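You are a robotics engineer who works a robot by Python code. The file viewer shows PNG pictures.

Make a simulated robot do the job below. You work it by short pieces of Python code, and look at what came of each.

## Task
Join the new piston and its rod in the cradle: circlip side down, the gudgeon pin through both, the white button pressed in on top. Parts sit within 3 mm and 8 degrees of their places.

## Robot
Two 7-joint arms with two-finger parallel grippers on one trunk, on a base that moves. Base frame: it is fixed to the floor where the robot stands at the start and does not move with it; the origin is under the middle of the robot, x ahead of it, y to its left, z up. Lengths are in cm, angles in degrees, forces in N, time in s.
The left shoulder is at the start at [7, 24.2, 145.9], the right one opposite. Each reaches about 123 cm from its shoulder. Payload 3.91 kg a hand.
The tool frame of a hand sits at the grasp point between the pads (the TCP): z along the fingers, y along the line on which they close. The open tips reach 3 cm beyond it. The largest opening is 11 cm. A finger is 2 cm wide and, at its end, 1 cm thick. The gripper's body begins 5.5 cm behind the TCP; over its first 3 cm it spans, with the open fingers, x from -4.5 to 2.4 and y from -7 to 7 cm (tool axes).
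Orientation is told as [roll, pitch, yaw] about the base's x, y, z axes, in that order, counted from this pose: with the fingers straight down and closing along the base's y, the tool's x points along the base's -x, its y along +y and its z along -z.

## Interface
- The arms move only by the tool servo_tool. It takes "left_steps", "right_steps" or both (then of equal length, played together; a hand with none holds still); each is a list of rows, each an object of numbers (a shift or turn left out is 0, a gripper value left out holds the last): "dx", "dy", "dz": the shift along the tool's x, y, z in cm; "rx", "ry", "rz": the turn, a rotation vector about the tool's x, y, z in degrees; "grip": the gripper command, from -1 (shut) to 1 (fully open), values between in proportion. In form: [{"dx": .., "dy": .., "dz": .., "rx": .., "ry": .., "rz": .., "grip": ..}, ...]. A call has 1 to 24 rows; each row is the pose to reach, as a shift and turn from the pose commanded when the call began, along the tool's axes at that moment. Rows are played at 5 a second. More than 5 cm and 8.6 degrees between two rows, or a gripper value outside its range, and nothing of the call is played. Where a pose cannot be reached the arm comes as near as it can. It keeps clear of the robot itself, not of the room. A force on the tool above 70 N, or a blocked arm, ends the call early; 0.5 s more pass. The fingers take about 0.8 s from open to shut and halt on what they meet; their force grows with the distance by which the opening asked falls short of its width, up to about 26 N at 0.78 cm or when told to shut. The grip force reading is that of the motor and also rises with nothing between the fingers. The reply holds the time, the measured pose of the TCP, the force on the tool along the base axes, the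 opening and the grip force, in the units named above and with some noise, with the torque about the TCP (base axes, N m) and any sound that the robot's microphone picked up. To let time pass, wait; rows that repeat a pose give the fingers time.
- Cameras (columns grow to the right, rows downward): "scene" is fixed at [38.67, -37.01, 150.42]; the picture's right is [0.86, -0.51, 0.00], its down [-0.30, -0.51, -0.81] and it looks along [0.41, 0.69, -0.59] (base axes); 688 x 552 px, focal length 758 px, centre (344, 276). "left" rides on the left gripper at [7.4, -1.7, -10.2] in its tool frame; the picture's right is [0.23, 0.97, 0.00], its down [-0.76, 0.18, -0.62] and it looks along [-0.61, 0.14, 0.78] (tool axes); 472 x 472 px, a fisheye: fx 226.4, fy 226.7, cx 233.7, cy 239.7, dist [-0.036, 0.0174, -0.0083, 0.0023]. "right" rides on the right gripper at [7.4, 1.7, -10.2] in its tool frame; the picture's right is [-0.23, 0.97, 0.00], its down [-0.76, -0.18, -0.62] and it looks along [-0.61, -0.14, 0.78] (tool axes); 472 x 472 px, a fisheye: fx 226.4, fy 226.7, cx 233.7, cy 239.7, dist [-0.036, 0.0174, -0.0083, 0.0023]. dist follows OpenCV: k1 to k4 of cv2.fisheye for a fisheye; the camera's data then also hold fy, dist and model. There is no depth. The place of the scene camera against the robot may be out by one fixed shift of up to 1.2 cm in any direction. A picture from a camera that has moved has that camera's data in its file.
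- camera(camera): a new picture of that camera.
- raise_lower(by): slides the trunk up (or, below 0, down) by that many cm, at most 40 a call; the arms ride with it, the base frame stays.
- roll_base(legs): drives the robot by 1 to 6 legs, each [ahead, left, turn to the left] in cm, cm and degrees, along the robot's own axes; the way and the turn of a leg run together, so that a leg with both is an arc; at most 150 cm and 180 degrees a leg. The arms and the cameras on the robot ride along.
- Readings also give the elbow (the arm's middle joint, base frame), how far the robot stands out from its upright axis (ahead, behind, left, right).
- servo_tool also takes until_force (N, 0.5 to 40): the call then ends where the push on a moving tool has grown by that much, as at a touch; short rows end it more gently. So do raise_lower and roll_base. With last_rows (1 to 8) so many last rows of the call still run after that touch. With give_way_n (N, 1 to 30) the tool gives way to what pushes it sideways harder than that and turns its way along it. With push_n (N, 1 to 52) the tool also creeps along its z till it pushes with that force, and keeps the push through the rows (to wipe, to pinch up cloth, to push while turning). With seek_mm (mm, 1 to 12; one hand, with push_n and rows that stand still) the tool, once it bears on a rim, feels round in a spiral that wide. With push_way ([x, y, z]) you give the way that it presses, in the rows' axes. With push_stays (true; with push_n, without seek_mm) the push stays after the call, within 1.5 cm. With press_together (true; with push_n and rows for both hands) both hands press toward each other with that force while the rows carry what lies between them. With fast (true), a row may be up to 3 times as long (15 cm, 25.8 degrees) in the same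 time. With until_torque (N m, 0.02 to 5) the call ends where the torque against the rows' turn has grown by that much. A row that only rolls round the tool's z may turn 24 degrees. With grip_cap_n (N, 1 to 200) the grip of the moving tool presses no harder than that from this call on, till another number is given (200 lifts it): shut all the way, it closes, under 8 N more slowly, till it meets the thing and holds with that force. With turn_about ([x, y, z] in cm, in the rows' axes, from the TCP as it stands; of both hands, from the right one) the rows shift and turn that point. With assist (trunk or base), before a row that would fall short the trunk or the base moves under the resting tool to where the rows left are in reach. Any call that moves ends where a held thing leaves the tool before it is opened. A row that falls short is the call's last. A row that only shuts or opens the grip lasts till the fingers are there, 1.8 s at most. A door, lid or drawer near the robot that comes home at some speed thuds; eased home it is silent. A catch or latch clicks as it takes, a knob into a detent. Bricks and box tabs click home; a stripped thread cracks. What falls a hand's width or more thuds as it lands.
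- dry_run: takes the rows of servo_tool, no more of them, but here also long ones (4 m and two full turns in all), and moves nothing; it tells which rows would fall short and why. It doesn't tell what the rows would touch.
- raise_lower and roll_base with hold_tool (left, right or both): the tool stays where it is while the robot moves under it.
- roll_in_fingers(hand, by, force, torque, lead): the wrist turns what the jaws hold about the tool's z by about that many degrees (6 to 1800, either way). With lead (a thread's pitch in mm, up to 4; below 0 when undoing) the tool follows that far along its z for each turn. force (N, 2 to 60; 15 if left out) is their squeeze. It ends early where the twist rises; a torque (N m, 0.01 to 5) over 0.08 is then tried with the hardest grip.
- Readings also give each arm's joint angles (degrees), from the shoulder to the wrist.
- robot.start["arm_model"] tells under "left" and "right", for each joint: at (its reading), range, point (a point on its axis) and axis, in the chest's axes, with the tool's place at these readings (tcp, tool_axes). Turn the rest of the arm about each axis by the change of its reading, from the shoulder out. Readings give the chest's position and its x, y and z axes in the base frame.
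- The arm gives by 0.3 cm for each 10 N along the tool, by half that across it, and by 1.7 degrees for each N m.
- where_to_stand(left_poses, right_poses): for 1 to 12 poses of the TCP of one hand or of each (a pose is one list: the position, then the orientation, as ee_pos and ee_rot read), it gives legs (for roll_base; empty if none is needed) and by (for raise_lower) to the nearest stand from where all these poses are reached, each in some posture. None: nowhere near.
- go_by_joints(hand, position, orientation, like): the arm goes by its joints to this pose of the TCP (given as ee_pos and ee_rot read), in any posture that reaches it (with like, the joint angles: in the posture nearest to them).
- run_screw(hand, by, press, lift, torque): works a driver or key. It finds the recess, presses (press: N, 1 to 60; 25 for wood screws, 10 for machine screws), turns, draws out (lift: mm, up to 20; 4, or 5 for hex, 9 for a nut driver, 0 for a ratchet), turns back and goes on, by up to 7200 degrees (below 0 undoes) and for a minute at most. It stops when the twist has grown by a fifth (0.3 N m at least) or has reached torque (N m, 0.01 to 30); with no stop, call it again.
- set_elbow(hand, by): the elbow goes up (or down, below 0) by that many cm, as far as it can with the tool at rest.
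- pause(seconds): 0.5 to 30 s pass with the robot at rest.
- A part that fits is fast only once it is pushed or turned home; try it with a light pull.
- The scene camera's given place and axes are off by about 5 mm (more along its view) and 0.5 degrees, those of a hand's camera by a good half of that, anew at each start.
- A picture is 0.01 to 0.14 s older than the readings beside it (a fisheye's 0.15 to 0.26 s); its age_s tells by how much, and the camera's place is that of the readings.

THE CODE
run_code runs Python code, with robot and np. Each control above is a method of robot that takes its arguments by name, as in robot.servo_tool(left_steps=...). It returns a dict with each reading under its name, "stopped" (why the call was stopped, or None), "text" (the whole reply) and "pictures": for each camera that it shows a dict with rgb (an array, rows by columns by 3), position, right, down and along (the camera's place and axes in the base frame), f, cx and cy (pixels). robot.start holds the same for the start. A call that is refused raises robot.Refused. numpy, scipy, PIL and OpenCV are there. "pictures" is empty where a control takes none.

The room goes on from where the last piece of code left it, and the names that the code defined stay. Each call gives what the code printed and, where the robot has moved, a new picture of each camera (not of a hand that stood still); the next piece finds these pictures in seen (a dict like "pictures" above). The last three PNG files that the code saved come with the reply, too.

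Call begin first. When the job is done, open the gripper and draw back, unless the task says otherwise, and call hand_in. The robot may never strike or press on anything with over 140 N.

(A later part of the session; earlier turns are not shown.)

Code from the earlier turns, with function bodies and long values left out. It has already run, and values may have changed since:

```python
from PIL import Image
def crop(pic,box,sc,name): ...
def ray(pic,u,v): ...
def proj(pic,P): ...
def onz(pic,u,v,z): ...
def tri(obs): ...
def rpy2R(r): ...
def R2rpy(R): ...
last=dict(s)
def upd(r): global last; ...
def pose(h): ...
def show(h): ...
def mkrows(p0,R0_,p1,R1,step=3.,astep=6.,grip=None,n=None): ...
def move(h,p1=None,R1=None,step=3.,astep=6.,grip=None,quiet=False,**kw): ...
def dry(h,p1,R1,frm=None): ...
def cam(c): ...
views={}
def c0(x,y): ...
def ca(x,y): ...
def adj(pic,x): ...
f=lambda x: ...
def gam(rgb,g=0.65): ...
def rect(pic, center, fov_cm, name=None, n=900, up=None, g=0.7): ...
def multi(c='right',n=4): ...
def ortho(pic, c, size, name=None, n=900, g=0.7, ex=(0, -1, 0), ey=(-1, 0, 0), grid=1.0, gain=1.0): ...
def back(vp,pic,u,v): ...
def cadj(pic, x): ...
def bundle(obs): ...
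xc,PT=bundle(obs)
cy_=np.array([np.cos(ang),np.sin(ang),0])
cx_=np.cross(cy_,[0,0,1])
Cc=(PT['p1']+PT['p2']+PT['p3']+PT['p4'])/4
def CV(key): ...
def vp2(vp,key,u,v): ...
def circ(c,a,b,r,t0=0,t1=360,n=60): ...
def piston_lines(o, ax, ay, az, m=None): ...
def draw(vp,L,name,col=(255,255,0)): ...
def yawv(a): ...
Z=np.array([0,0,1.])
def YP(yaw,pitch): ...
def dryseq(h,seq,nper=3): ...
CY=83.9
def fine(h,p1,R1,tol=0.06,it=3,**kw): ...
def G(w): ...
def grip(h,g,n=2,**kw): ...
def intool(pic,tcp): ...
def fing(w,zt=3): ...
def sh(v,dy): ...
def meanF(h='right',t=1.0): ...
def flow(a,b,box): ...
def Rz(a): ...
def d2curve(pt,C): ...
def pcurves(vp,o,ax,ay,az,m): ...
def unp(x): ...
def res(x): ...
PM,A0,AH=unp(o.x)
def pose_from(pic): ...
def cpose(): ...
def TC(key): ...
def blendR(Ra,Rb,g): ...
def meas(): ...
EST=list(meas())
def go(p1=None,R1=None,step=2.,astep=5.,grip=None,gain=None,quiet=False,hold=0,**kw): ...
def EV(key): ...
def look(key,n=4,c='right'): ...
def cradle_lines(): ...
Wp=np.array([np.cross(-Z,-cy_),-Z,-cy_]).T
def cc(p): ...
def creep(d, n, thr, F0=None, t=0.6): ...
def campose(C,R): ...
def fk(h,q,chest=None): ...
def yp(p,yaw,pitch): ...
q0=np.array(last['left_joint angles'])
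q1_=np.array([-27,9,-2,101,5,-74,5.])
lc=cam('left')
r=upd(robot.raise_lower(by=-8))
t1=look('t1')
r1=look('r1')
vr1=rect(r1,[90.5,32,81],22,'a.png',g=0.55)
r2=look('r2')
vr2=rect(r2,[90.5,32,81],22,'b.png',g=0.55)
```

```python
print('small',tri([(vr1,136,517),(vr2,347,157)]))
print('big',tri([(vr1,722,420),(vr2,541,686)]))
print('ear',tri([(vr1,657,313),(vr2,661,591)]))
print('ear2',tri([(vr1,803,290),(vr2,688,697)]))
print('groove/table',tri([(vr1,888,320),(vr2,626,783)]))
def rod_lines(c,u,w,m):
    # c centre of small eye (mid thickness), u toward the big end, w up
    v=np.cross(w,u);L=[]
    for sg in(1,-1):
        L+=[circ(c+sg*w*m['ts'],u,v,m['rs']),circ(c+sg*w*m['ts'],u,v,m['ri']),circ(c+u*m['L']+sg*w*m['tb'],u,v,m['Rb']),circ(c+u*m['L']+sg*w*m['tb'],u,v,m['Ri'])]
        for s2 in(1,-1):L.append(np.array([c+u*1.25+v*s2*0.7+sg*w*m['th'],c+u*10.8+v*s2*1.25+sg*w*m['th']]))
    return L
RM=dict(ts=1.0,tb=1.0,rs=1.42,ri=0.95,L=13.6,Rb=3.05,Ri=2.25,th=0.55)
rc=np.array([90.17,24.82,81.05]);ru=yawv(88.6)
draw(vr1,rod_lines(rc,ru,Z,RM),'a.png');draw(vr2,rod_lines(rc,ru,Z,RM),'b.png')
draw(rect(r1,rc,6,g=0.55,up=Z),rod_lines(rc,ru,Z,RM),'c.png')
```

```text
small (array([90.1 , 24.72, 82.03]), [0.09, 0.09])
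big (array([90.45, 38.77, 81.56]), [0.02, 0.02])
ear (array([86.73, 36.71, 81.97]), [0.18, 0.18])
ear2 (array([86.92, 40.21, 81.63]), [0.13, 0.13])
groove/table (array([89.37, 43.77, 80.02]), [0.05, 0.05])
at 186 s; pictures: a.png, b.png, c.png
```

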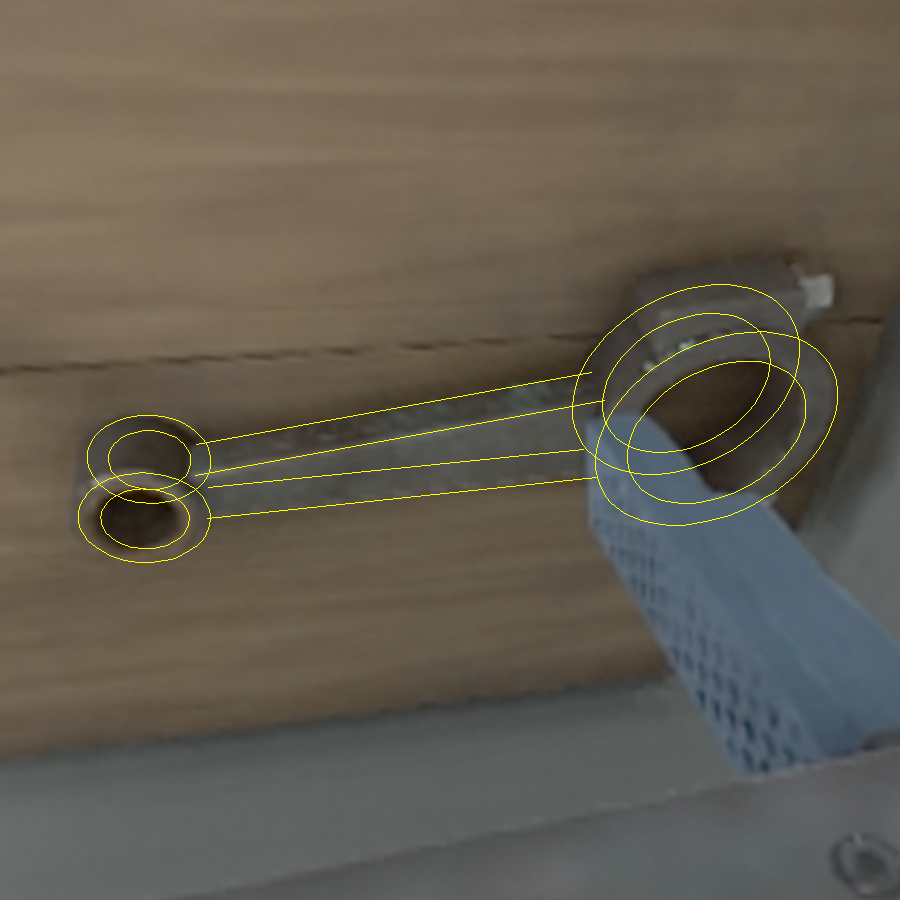

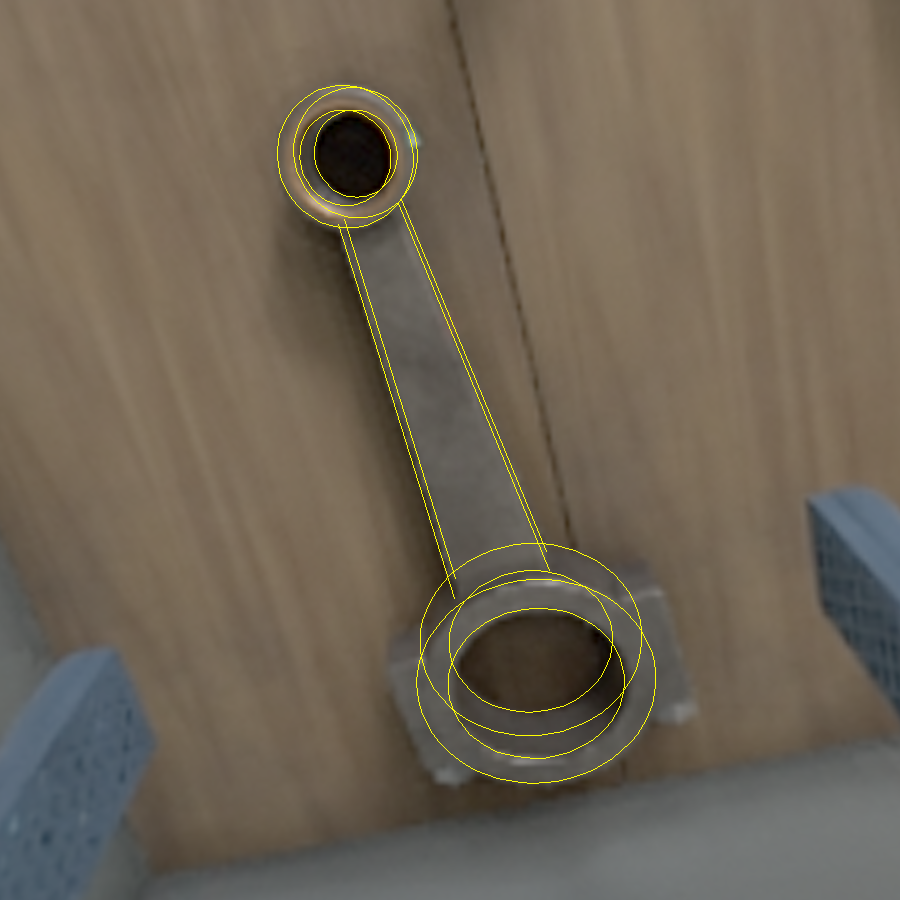

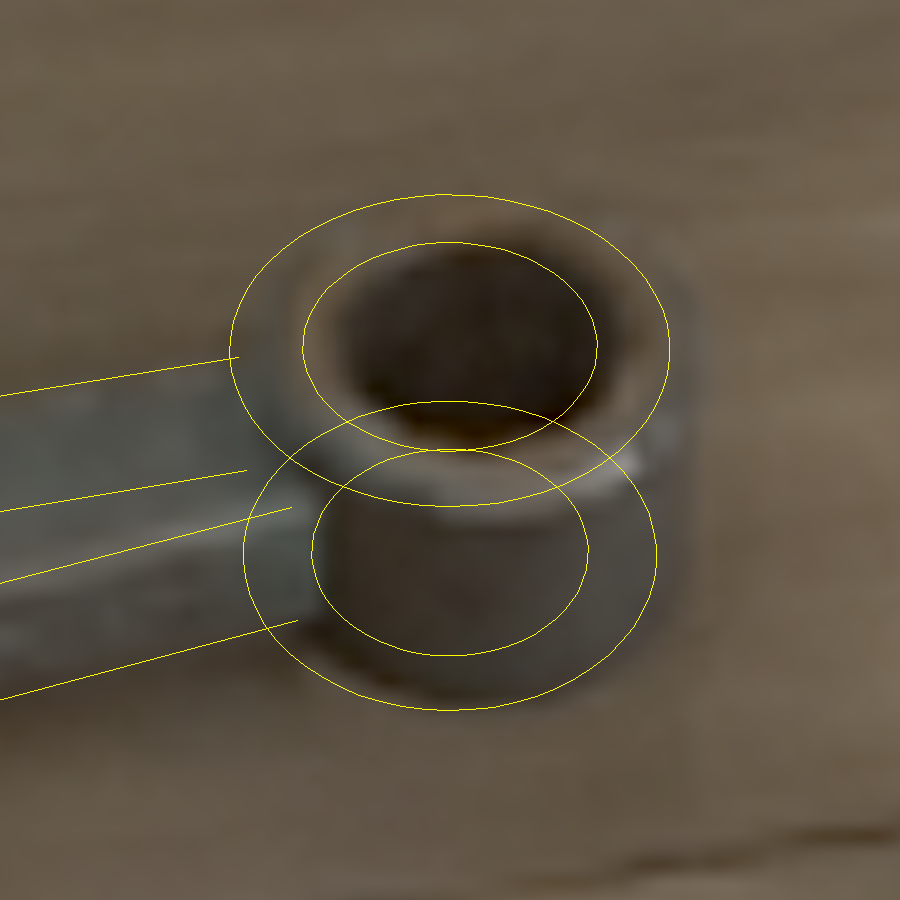

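```python
rc=np.array([90.14,24.77,81.0]);ru=yawv(88.7)
Rr_=YP(88.7,0);gp=rc+ru*9.3
go([gp[0],gp[1],87],Rr_,grip=G(4.2))
go([gp[0],gp[1],83.6],Rr_,step=0.8,until_force=4)
r3=look('r3');draw(rect(r3,rc+ru*6,18,g=0.55),rod_lines(rc,ru,Z,RM),'a.png')
F0=meanF()
creep(-Z*0.12,9,1.5,F0)
print(EST[0])
```

```text
est [90.35 34.12 86.84] [ 0.14 -0.08 88.71] | right pos [90.23 34.16 86.71] rot [ 0.2 -0.2 88.7] F [-0.2, -0.6, 0.0] M [0.01, 0.0, 0.01] w 4.2 gf 0.0 q [66.4, -10.4, -91.5, 56.2, 68.9, -79.4, -19.7] elb [68.74, -10.96, 116.72] stopped None
est [90.31 34.05 83.63] [-0.04  0.07 88.68] | right pos [90.18 34.03 83.78] rot [-0.1  0.3 88.5] F [-0.6, 0.3, 0.4] M [0.01, -0.02, 0.0] w 4.2 gf 0.1 q [64.6, -11.3, -92.2, 53.4, 67.5, -77.6, -20.8] elb [68.25, -10.05, 114.99] stopped None
0 cmd [19.41  4.54  1.04] meas [19.42  4.64  1.2 ] F [-0.49 -0.19 -0.12] [0.01, -0.02, -0.01] 4.2  []
1 cmd [19.41  4.54  0.92] meas [19.45  4.63  1.05] F [ 0.49 -0.37 -0.28] [-0.01, -0.02, -0.03] 4.2  []
2 cmd [19.41  4.54  0.8 ] meas [19.51  4.58  1.01] F [-0.49 -0.32 -0.34] [-0.01, 0.0, 0.0] 4.2  []
3 cmd [19.41  4.54  0.68] meas [19.52  4.55  0.82] F [-0.32 -0.6  -0.28] [0.02, 0.0, -0.02] 4.2  []
4 cmd [19.41  4.54  0.56] meas [19.49  4.56  0.71] F [-0.02 -0.1  -0.04] [-0.03, 0.0, -0.02] 4.2  []
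5 cmd [19.41  4.54  0.44] meas [19.42  4.55  0.58] F [ 0.07 -0.4  -0.41] [0.01, 0.0, -0.01] 4.2  []
6 cmd [19.41  4.54  0.32] meas [19.46  4.66  0.52] F [-0.49 -1.25  1.45] [0.02, 0.03, 0.03] 4.19  []
7 cmd [19.41  4.54  0.2 ] meas [19.44  4.65  0.52] F [ 1.29 -0.31  4.48] [0.04, 0.07, 0.03] 4.14  []
[90.31 34.05 82.67]
at 199 s; pictures: scene, right, a.png
```

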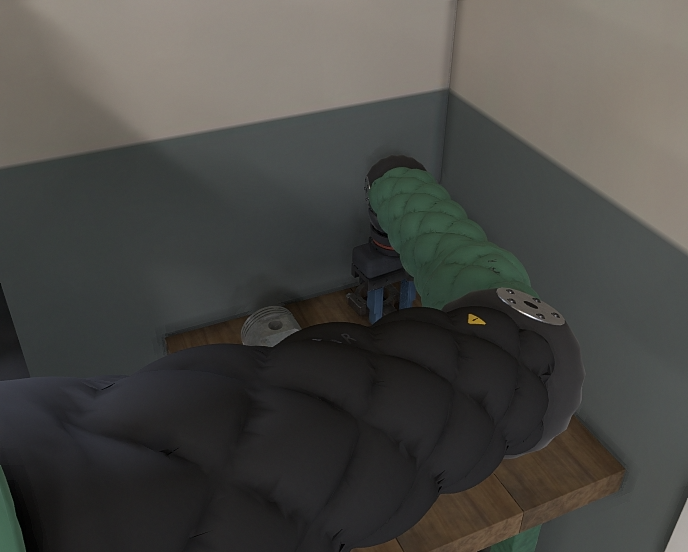

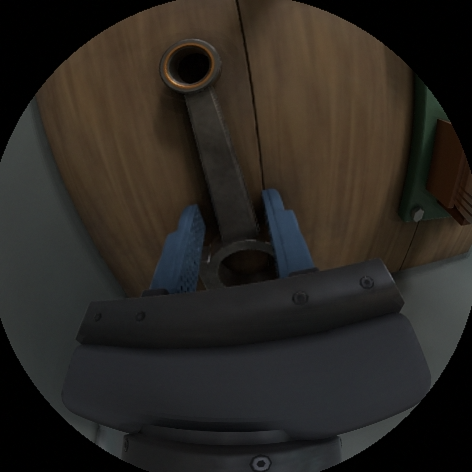

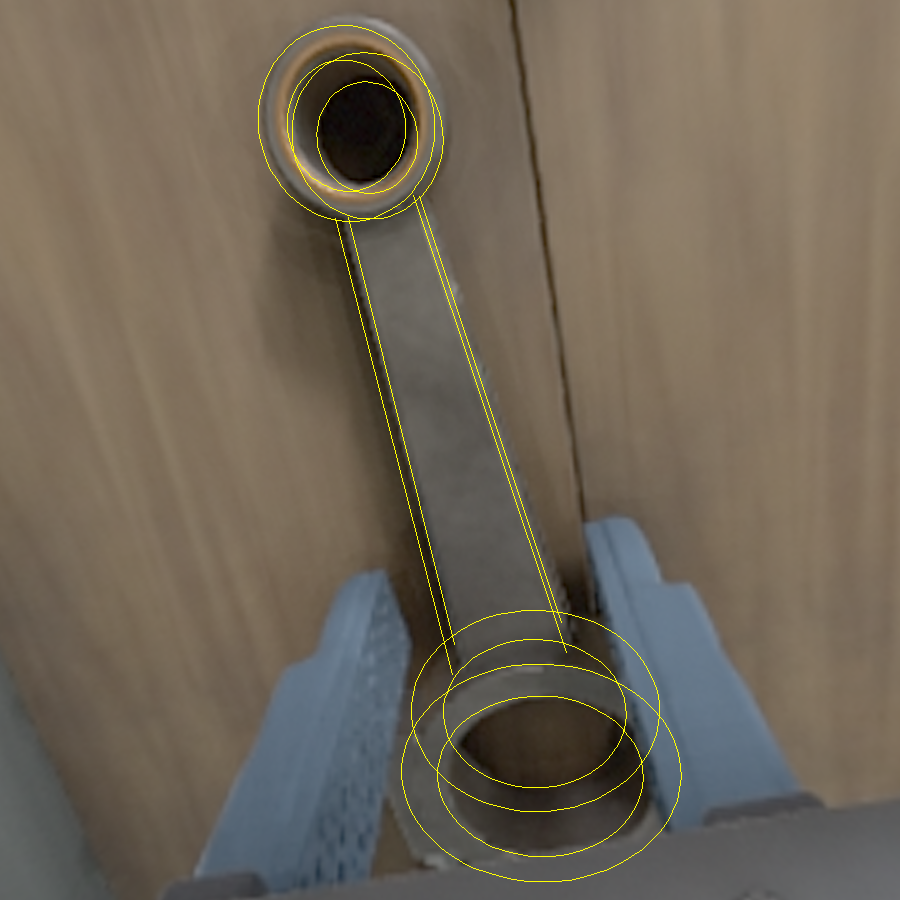

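```python
go(EST[0]+Z*0.43+[-0.08,0,0],gain=0.0,quiet=True);EST[0]=EST[0]+[0.03,0.03,0.15]
r4=look('r4')
grip('right',G(3.0));grip('right',-1,3)
print(meanF());r5=look('r5');zgrip=EST[0][2];print(zgrip,last['right_ee_pos'])
for i in range(3):
    go(EST[0]+Z*0.3,step=0.15,gain=0,quiet=True);print(meanF(),last['right_moment'],last['right_gripper_width'],last['stopped'])
r6=look('r6')
print(flow(r4,r5,(150,30,230,110)),flow(r5,r6,(160,40,222,95)))
R_=views['r5']['est'][1];p_=views['r5']['est'][0]
RH=(R_.T@(rc-p_),R_.T@ru,R_.T@Z);print(RH)
draw(rect(TC('r5'),RH[0]+RH[1]*5,18,g=0.55),rod_lines(*RH,RM),'a.png')
draw(rect(TC('r6'),RH[0]+RH[1]*5,18,g=0.55),rod_lines(*RH,RM),'b.png')
```

```text
right pos [90.42 33.97 83.32] rot [ 0.1  0.2 88.7] F [0.2, 0.1, 0.1] M [-0.02, -0.02, -0.02] w 2.99 gf 0.0 q [64.2, -11.5, -92.1, 52.8, 67.2, -77.5, -21.1] elb [68.05, -9.86, 115.12] stopped None
right pos [90.41 33.95 83.34] rot [ 0.1  0.3 88.7] F [0.8, -1.9, 0.3] M [0.13, 0.06, -0.03] w 2.27 gf 26.1 q [64.2, -11.5, -92.1, 52.9, 67.2, -77.6, -21.0] elb [68.05, -9.86, 115.12] stopped None
[ 0.14 -0.67  0.42]
83.25482681438824 [90.39, 33.97, 83.34]
[-0.13 -0.27 -4.52] [-0.04, 0.02, -0.03] 2.27 None
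[ 0.08  0.12 -4.65] [-0.01, -0.01, 0.02] 2.27 None
[-0.1   0.1  -4.54] [-0.03, 0.03, 0.02] 2.27 None
(array([-2.28,  1.68], dtype=float32), 0.992) (array([-0.03, -0.09], dtype=float32), 0.912)
(array([ 9.3 , -0.09,  2.27]), array([-1.,  0., -0.]), array([ 0., -0., -1.]))
at 209 s; pictures: scene, right, a.png, b.png
```

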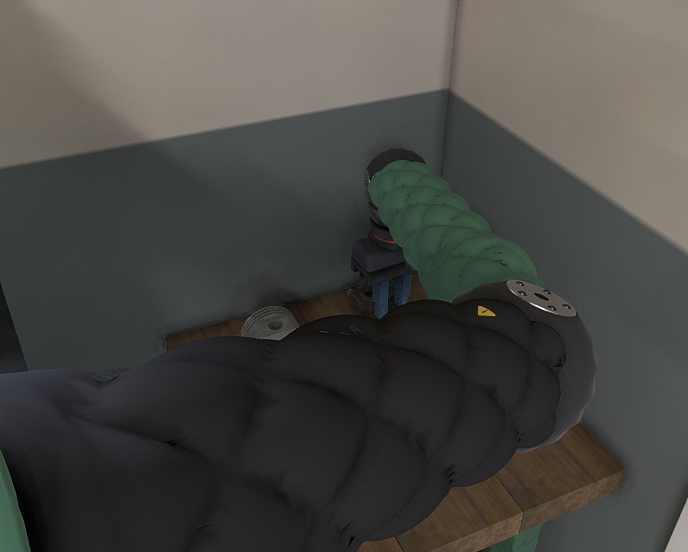

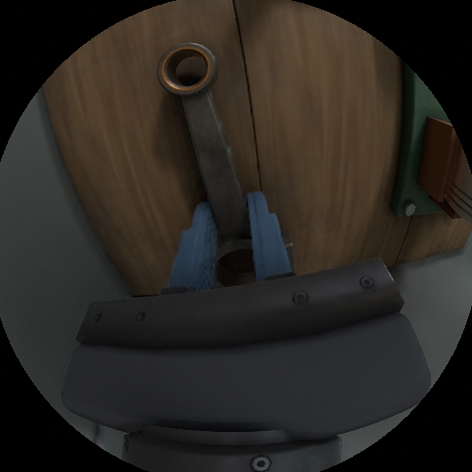

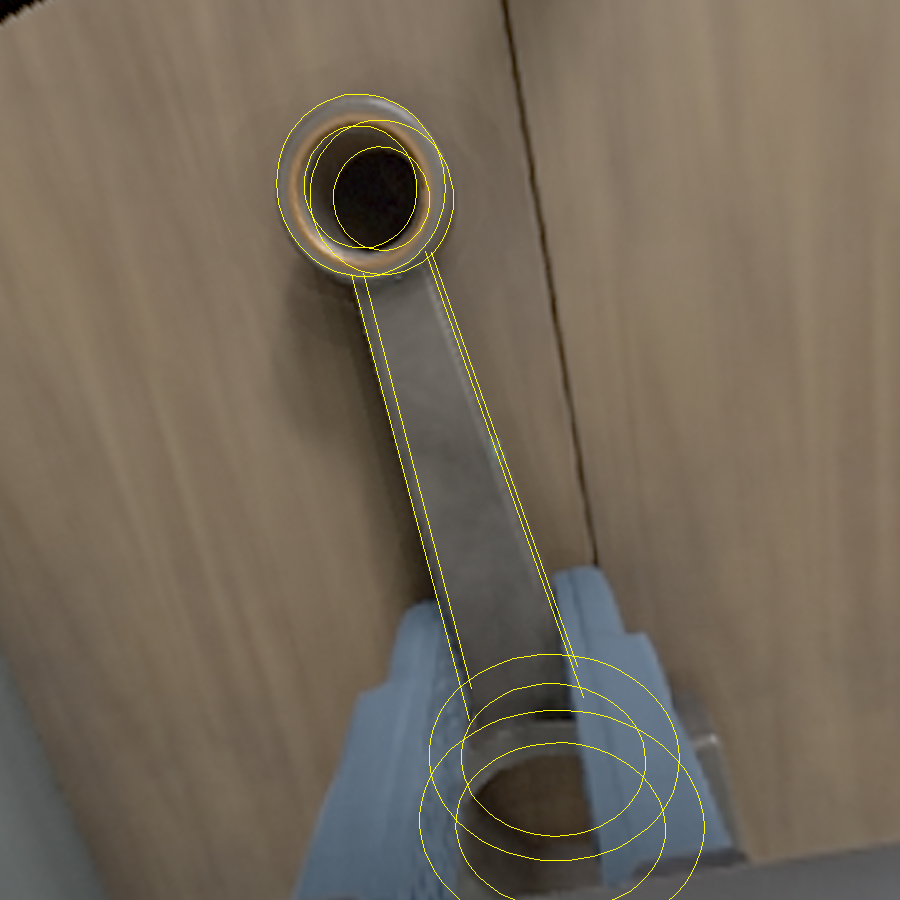

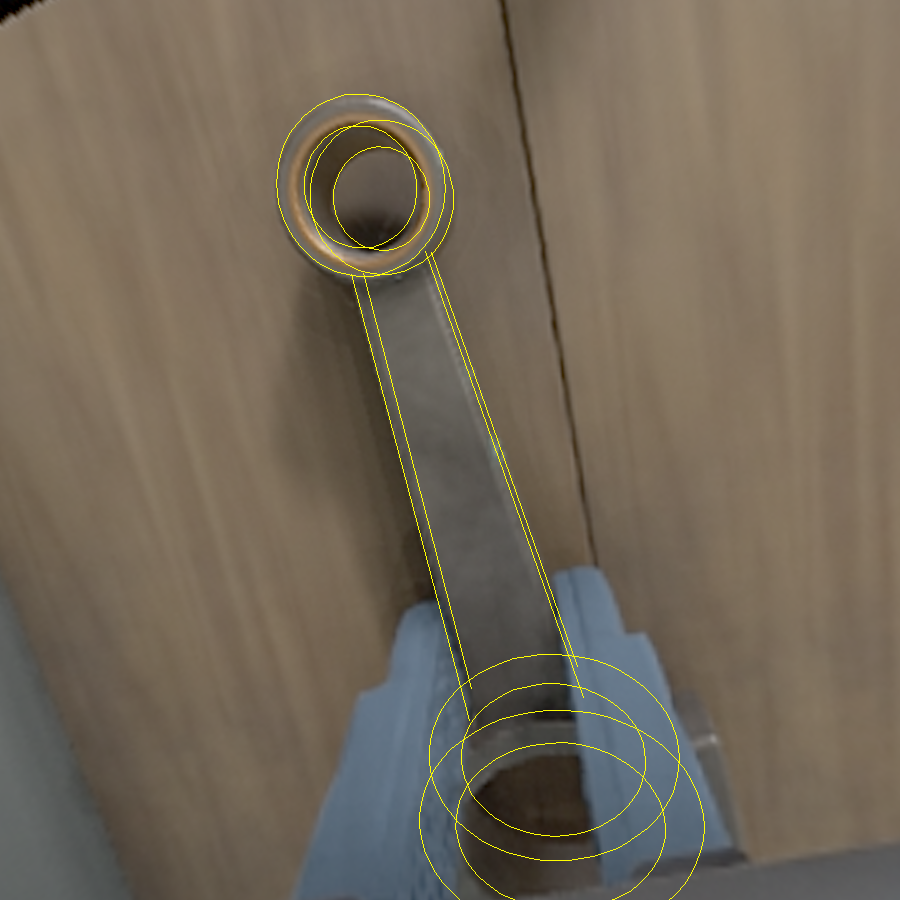

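```python
RH=(np.array([9.25,-0.06,2.30]),RH[1],RH[2])
Wr=np.array([-cy_,np.cross(Z,-cy_),Z]).T
Hr=np.array([RH[1],np.cross(RH[2],RH[1]),RH[2]]).T
Rrod=Wr@Hr.T;print(R2rpy(Rrod))
def rodtcp(x,y,z): return Cc+cx_*x+cy_*y+Z*z-Rrod@RH[0]
seq=[([88,28,90.5],Rr_),([85,18,90.5],YP(40,0)),([85,16,90.5],YP(-30,0)),([84,14,90.5],Rrod),(rodtcp(0,-5.7,5.5),Rrod),(rodtcp(0,-5.7,3.2),Rrod),(rodtcp(0,0,3.2),Rrod)]
dryseq('right',seq)
go(EST[0]+[0,-1,3],step=0.6,quiet=True)
for p,R in seq[:5]:
    r=go(p,R,step=1.2,astep=4)
    if r['stopped']:break
r7=look('r7');print(flow(r6,r7,(160,40,222,95)),meanF())
draw(rect(TC('r7'),RH[0]+RH[1]*2,18,g=0.55),rod_lines(*RH,RM),'a.png')
```

```text
[ -0.04   0.07 -96.12]
right hand would fall short: row 12, 13 (row 12: joint 7 at its end (1 is at the shoulder); short by 0.1 cm and 8.0 degrees; another posture of the arm reaches the last pose; with assist the robot looks for a place from which the rows are in reach)
est [87.95 28.05 90.45] [-0.    0.2  88.67] | right pos [87.85 28.07 90.37] rot [ 0.1  0.4 88.7] F [1.0, 0.5, -4.6] M [-0.03, -0.04, 0.0] w 2.27 gf 26.3 q [68.1, -1.5, -91.1, 71.7, 68.8, -83.0, -13.6] elb [70.99, -19.02, 117.47] stopped None
est [84.98 17.9  90.63] [ 0.08 -0.14 40.27] | right pos [84.95 17.79 90.73] rot [ 0.1 -0.3 40.5] F [0.1, -0.3, -5.4] M [-0.04, 0.0, -0.01] w 2.27 gf 26.0 q [63.8, 10.2, -86.5, 86.6, 64.0, -86.9, 36.1] elb [69.39, -29.94, 114.41] stopped None
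est [85.04 15.96 90.41] [ -0.05   0.08 -30.06] | right pos [85.06 15.89 90.32] rot [ -0.1   0.2 -30.1] F [0.0, -0.1, -5.2] M [0.01, 0.04, 0.01] w 2.27 gf 26.1 q [56.1, 11.0, -76.7, 88.0, 56.4, -93.7, 102.1] elb [66.16, -30.69, 108.7] stopped None
est [84.08 14.06 90.49] [ -0.09   0.08 -96.04] | right pos [84.07 14.02 90.42] rot [ -0.1   0.1 -96. ] F [0.7, -0.9, -4.5] M [0.01, -0.02, 0.01] w 2.27 gf 25.9 q [47.2, 10.4, -65.6, 90.9, 47.1, -101.4, 162.8] elb [61.31, -30.25, 102.5] stopped None
est [68.99 16.79 90.39] [ -0.09   0.13 -96.28] | right pos [68.85 16.72 90.56] rot [ -0.2   0.2 -96.5] F [0.3, -0.3, -4.9] M [0.02, -0.01, 0.04] w 2.27 gf 26.3 q [37.3, 9.4, -66.6, 106.0, 40.1, -109.1, 172.6] elb [54.63, -29.61, 95.95] stopped None
(array([-2.49,  4.65], dtype=float32), 0.577) [ 0.04  0.07 -4.42]
at 228 s; pictures: scene, right, a.png
```

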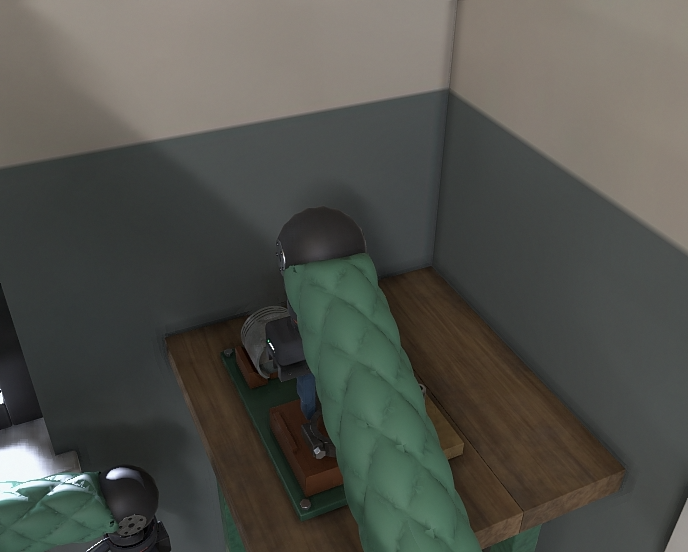

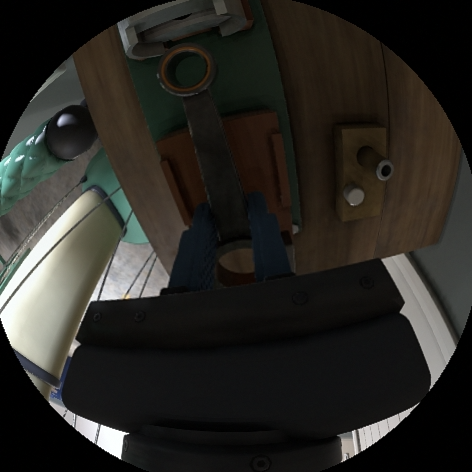

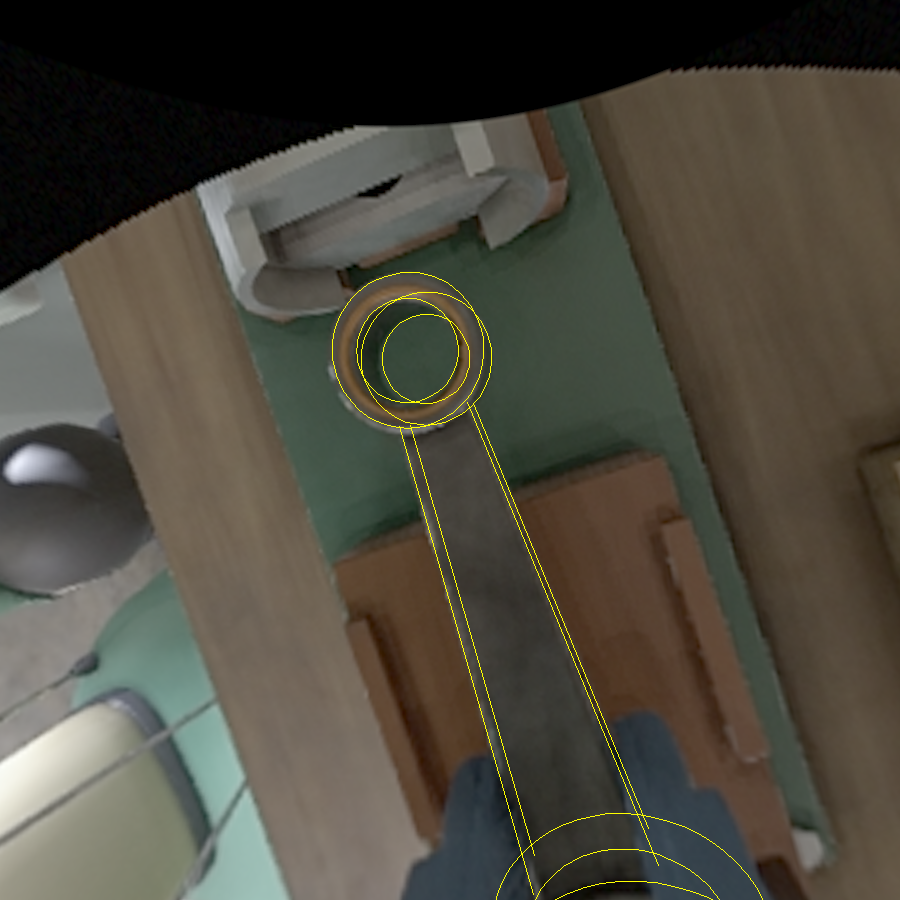

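```python
go(EST[0]+[4,0,1.5],YP(-85,0),step=1.2,astep=3)
r=upd(robot.roll_base(legs=[[-12,0,0]],hold_tool='right'));print(r['stopped'],last['robot x, y, heading']);show('right')
EST[:]=meas()
dryseq('right',seq[4:])
go(rodtcp(0,-5.7,5.5),Rrod,step=1,astep=3)
r8=look('r8');print(meanF())
draw(rect(TC('r8'),RH[0]+RH[1]*0,5,g=0.55,up=-RH[1]),rod_lines(*RH,RM),'a.png')
draw(rect(TC('r6'),RH[0]+RH[1]*0,5,g=0.55,up=-RH[1]),rod_lines(*RH,RM),'b.png')
pis=(Cc+cy_*3.45+Z*3.2+cx_*0.06,Wp[:,0],Wp[:,1],Wp[:,2])
draw(rect(r8,Cc-cy_*7+Z*2,24,g=0.55,up=cy_),cradle_lines()+piston_lines(*pis,PM),'c.png')
```

```text
est [73.04 16.84 91.83] [  0.07   0.12 -85.03] | right pos [73.05 16.84 91.82] rot [  0.1   0.2 -85.1] F [-0.1, -0.7, -3.8] M [0.0, -0.01, -0.03] w 2.27 gf 26.1 q [41.9, 9.6, -67.3, 102.7, 43.8, -107.0, 160.8] elb [57.81, -29.7, 99.09] stopped None
None [2.45, -0.14, 0.2]
right pos [73.39 16.68 91.71] rot [  0.    0.2 -85.3] F [0.4, 0.1, -4.8] M [0.02, 0.0, -0.03] w 2.27 gf 25.8 q [47.7, 7.1, -64.6, 88.2, 45.9, -102.3, 151.4] elb [50.44, -27.56, 102.5] stopped None
every row is in reach
est [69.04 16.74 90.28] [  0.     0.15 -96.01] | right pos [69.11 16.67 90.23] rot [  0.    0.2 -95.9] F [0.8, -0.2, -4.6] M [0.05, -0.01, -0.01] w 2.27 gf 26.1 q [43.0, 7.4, -63.4, 93.2, 42.3, -104.6, 163.6] elb [47.2, -28.21, 99.6] stopped None
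[-0.23 -0.29 -4.55]
at 235 s; pictures: scene, left, a.png, b.png, c.png
```

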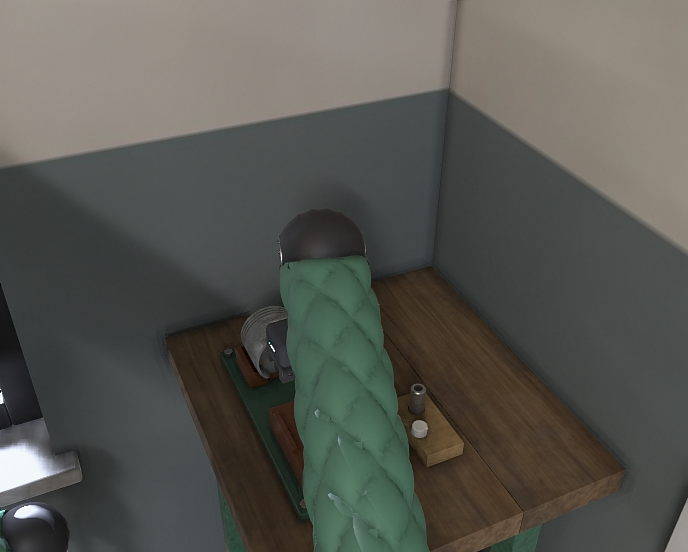

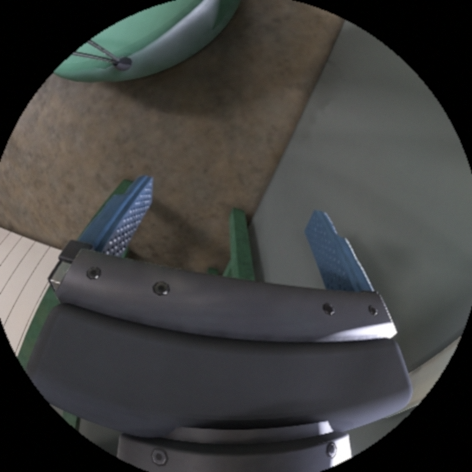

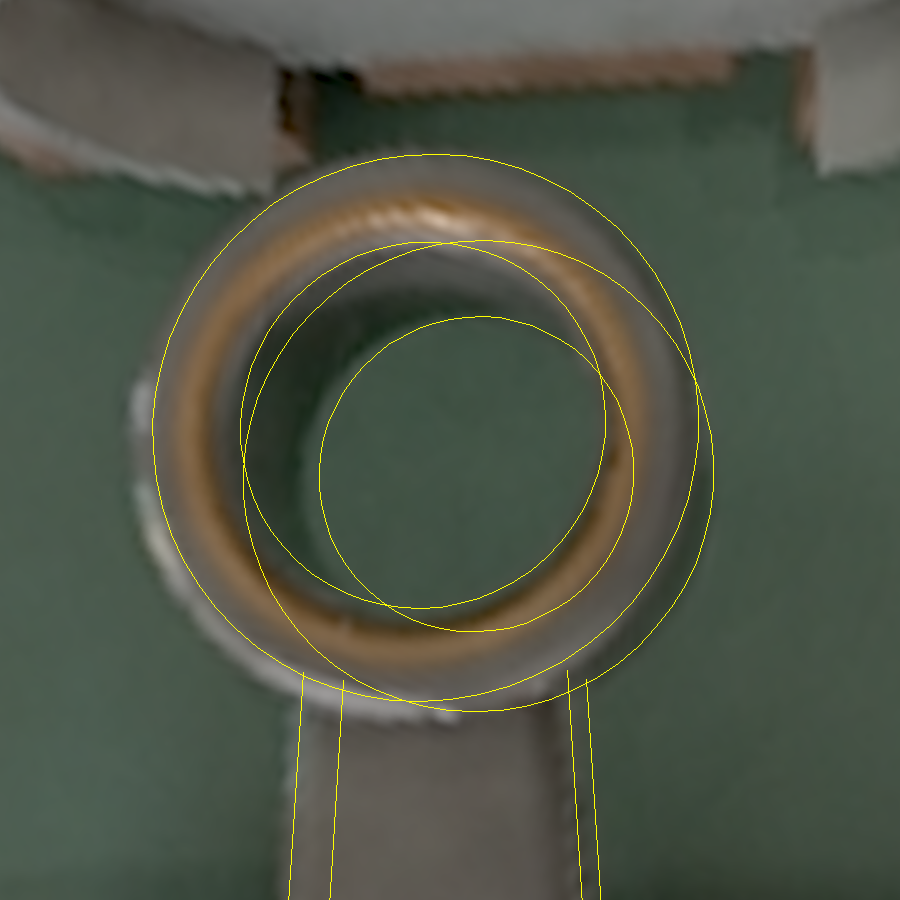

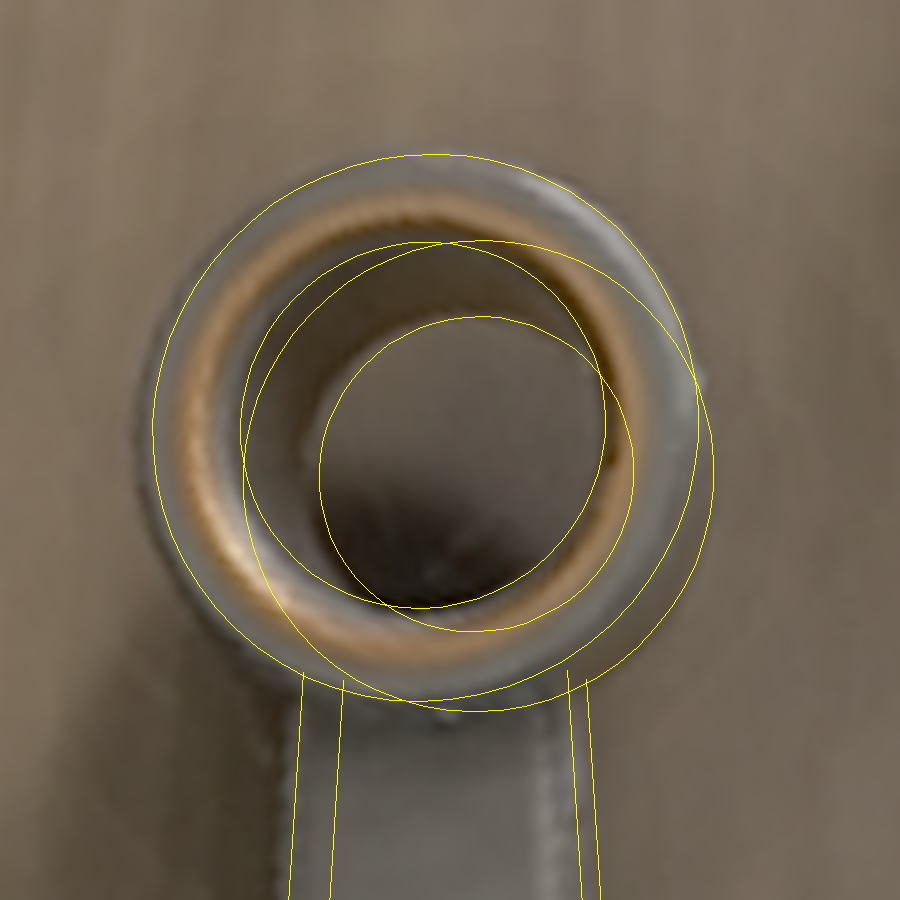

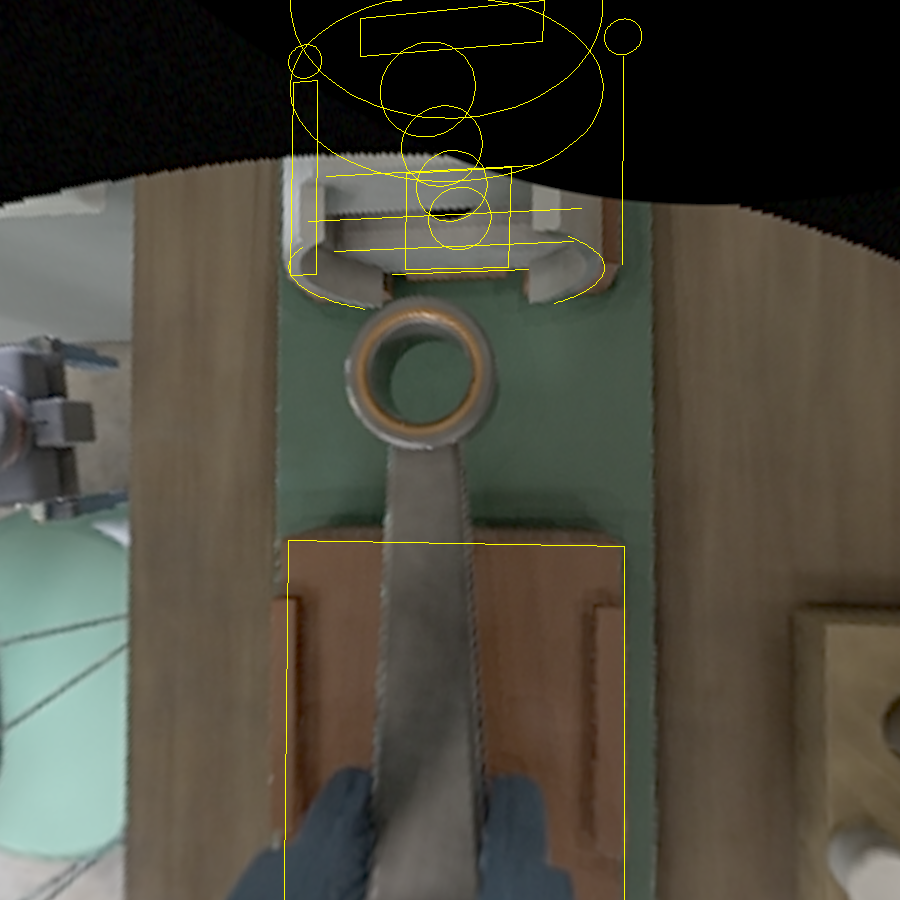

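```python
RH=(np.array([9.24,-0.11,2.30]),RH[1],RH[2])
def rodpos(): return cc(EST[0]+EST[1]@RH[0])
go(rodtcp(0.05,-5.7,3.7),Rrod,step=0.4,until_force=3)
go(rodtcp(0.05,-5.7,3.6),Rrod)
F0=meanF();print(F0,last['right_moment'],rodpos())
creep(-Z*0.07,12,1.2,F0);print(rodpos())
```

```text
est [69.05 16.7  88.47] [ -0.03   0.12 -96.06] | right pos [68.89 16.6  88.44] rot [  0.    0.2 -95.9] F [0.4, 0.6, -4.9] M [0.03, -0.01, 0.0] w 2.27 gf 26.3 q [42.5, 7.7, -64.2, 92.1, 41.8, -102.9, 163.2] elb [47.03, -27.89, 98.93] stopped None
est [69.04 16.73 88.32] [ -0.02   0.11 -96.07] | right pos [68.84 16.66 88.18] rot [  0.    0.2 -95.9] F [0.7, 0.3, -4.7] M [0.0, 0.04, -0.01] w 2.27 gf 26.2 q [42.5, 7.6, -64.3, 92.0, 41.7, -102.8, 163.2] elb [47.03, -27.89, 98.93] stopped None
[-0.06 -0.17 -4.73] [0.01, -0.02, 0.03] [-0.01 -5.69  3.57]
0 cmd [  0.1  -14.94   5.78] meas [  0.1  -14.97   5.88] F [0.16 0.7  0.4 ] [0.06, 0.03, -0.01] 2.27  []
1 cmd [  0.1  -14.94   5.71] meas [  0.19 -14.94   5.75] F [-0.39  0.62  0.07] [0.09, -0.01, -0.02] 2.27  []
2 cmd [  0.1  -14.94   5.64] meas [  0.14 -14.95   5.67] F [0.29 0.34 0.28] [0.03, 0.03, 0.02] 2.27  []
3 cmd [  0.1  -14.94   5.57] meas [  0.22 -15.04   5.57] F [0.27 0.14 0.1 ] [0.06, 0.0, 0.02] 2.27  []
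4 cmd [  0.1  -14.94   5.5 ] meas [  0.22 -15.04   5.57] F [ 0.08 -0.1   0.13] [0.0, -0.01, 0.02] 2.27  []
5 cmd [  0.1  -14.94   5.43] meas [  0.1  -15.03   5.59] F [ 0.1  -0.03 -0.13] [0.05, 0.02, 0.01] 2.27  []
6 cmd [  0.1  -14.94   5.36] meas [  0.16 -15.02   5.36] F [ 0.09  0.32 -0.21] [0.0, -0.02, 0.04] 2.27  []
7 cmd [  0.1  -14.94   5.29] meas [  0.17 -15.03   5.36] F [0.23 0.43 0.01] [0.03, -0.03, -0.01] 2.27  []
8 cmd [  0.1  -14.94   5.22] meas [  0.17 -15.03   5.36] F [0.11 0.17 0.2 ] [0.0, 0.01, -0.03] 2.27  []
9 cmd [  0.1  -14.94   5.15] meas [  0.11 -14.85   5.25] F [-0.81 -0.01  3.17] [0.0, -0.01, -0.04] 2.27  []
[-0.01 -5.69  2.87]
at 249 s; pictures: scene, right
```

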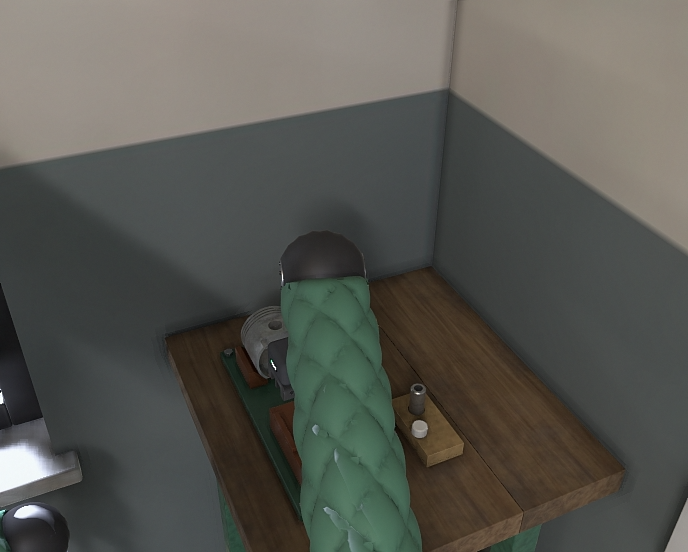

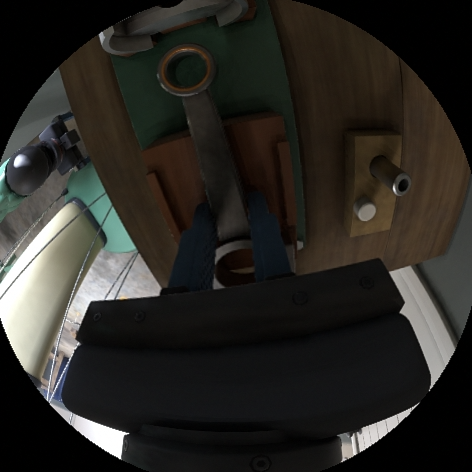

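```python
ztouch=EST[0][2]+0.06
go(EST[0]+Z*0.17,gain=0,quiet=True);print(meanF()-F0)
go(EST[0]+cy_*2.2,gain=0,step=0.3,until_force=2.5);print(meanF()-F0,rodpos())
r9=look('r9')
draw(rect(r9,Cc-cy_*5+Z*3,16,g=0.55,up=cy_),cradle_lines()+piston_lines(*pis,PM),'c.png')
creep(cy_*0.15,10,1.2,F0);print(rodpos())
r10=look('r10');rect(r10,Cc-cy_*2+Z*4,12,'a.png',g=0.55,up=cy_)
```

```text
[-0.08  0.39  0.14]
est [69.23 17.29 87.79] [ -0.03   0.04 -96.11] | right pos [69.24 17.34 87.72] rot [ -0.1   0.1 -96.1] F [-0.1, 0.2, -5.4] M [0.06, -0.02, -0.01] w 2.27 gf 26.3 q [42.3, 6.9, -64.3, 90.8, 41.2, -102.6, 163.0] elb [46.9, -27.3, 98.93] stopped stopped in row 4 (right hand): the force on the tool changed by as much as was asked; the commanded pose now lies on the row's line, as far along as the tool got
[ 0.03 -0.22  0.12] [ 0.12 -5.12  3.02]
0 cmd [  0.24 -14.21   5.32] meas [  0.27 -14.28   5.23] F [-0.71 -2.52  0.01] [-0.06, 0.02, -0.1] 2.27  []
[ 0.12 -4.97  3.02]
at 255 s; pictures: scene, right, c.png, a.png
```

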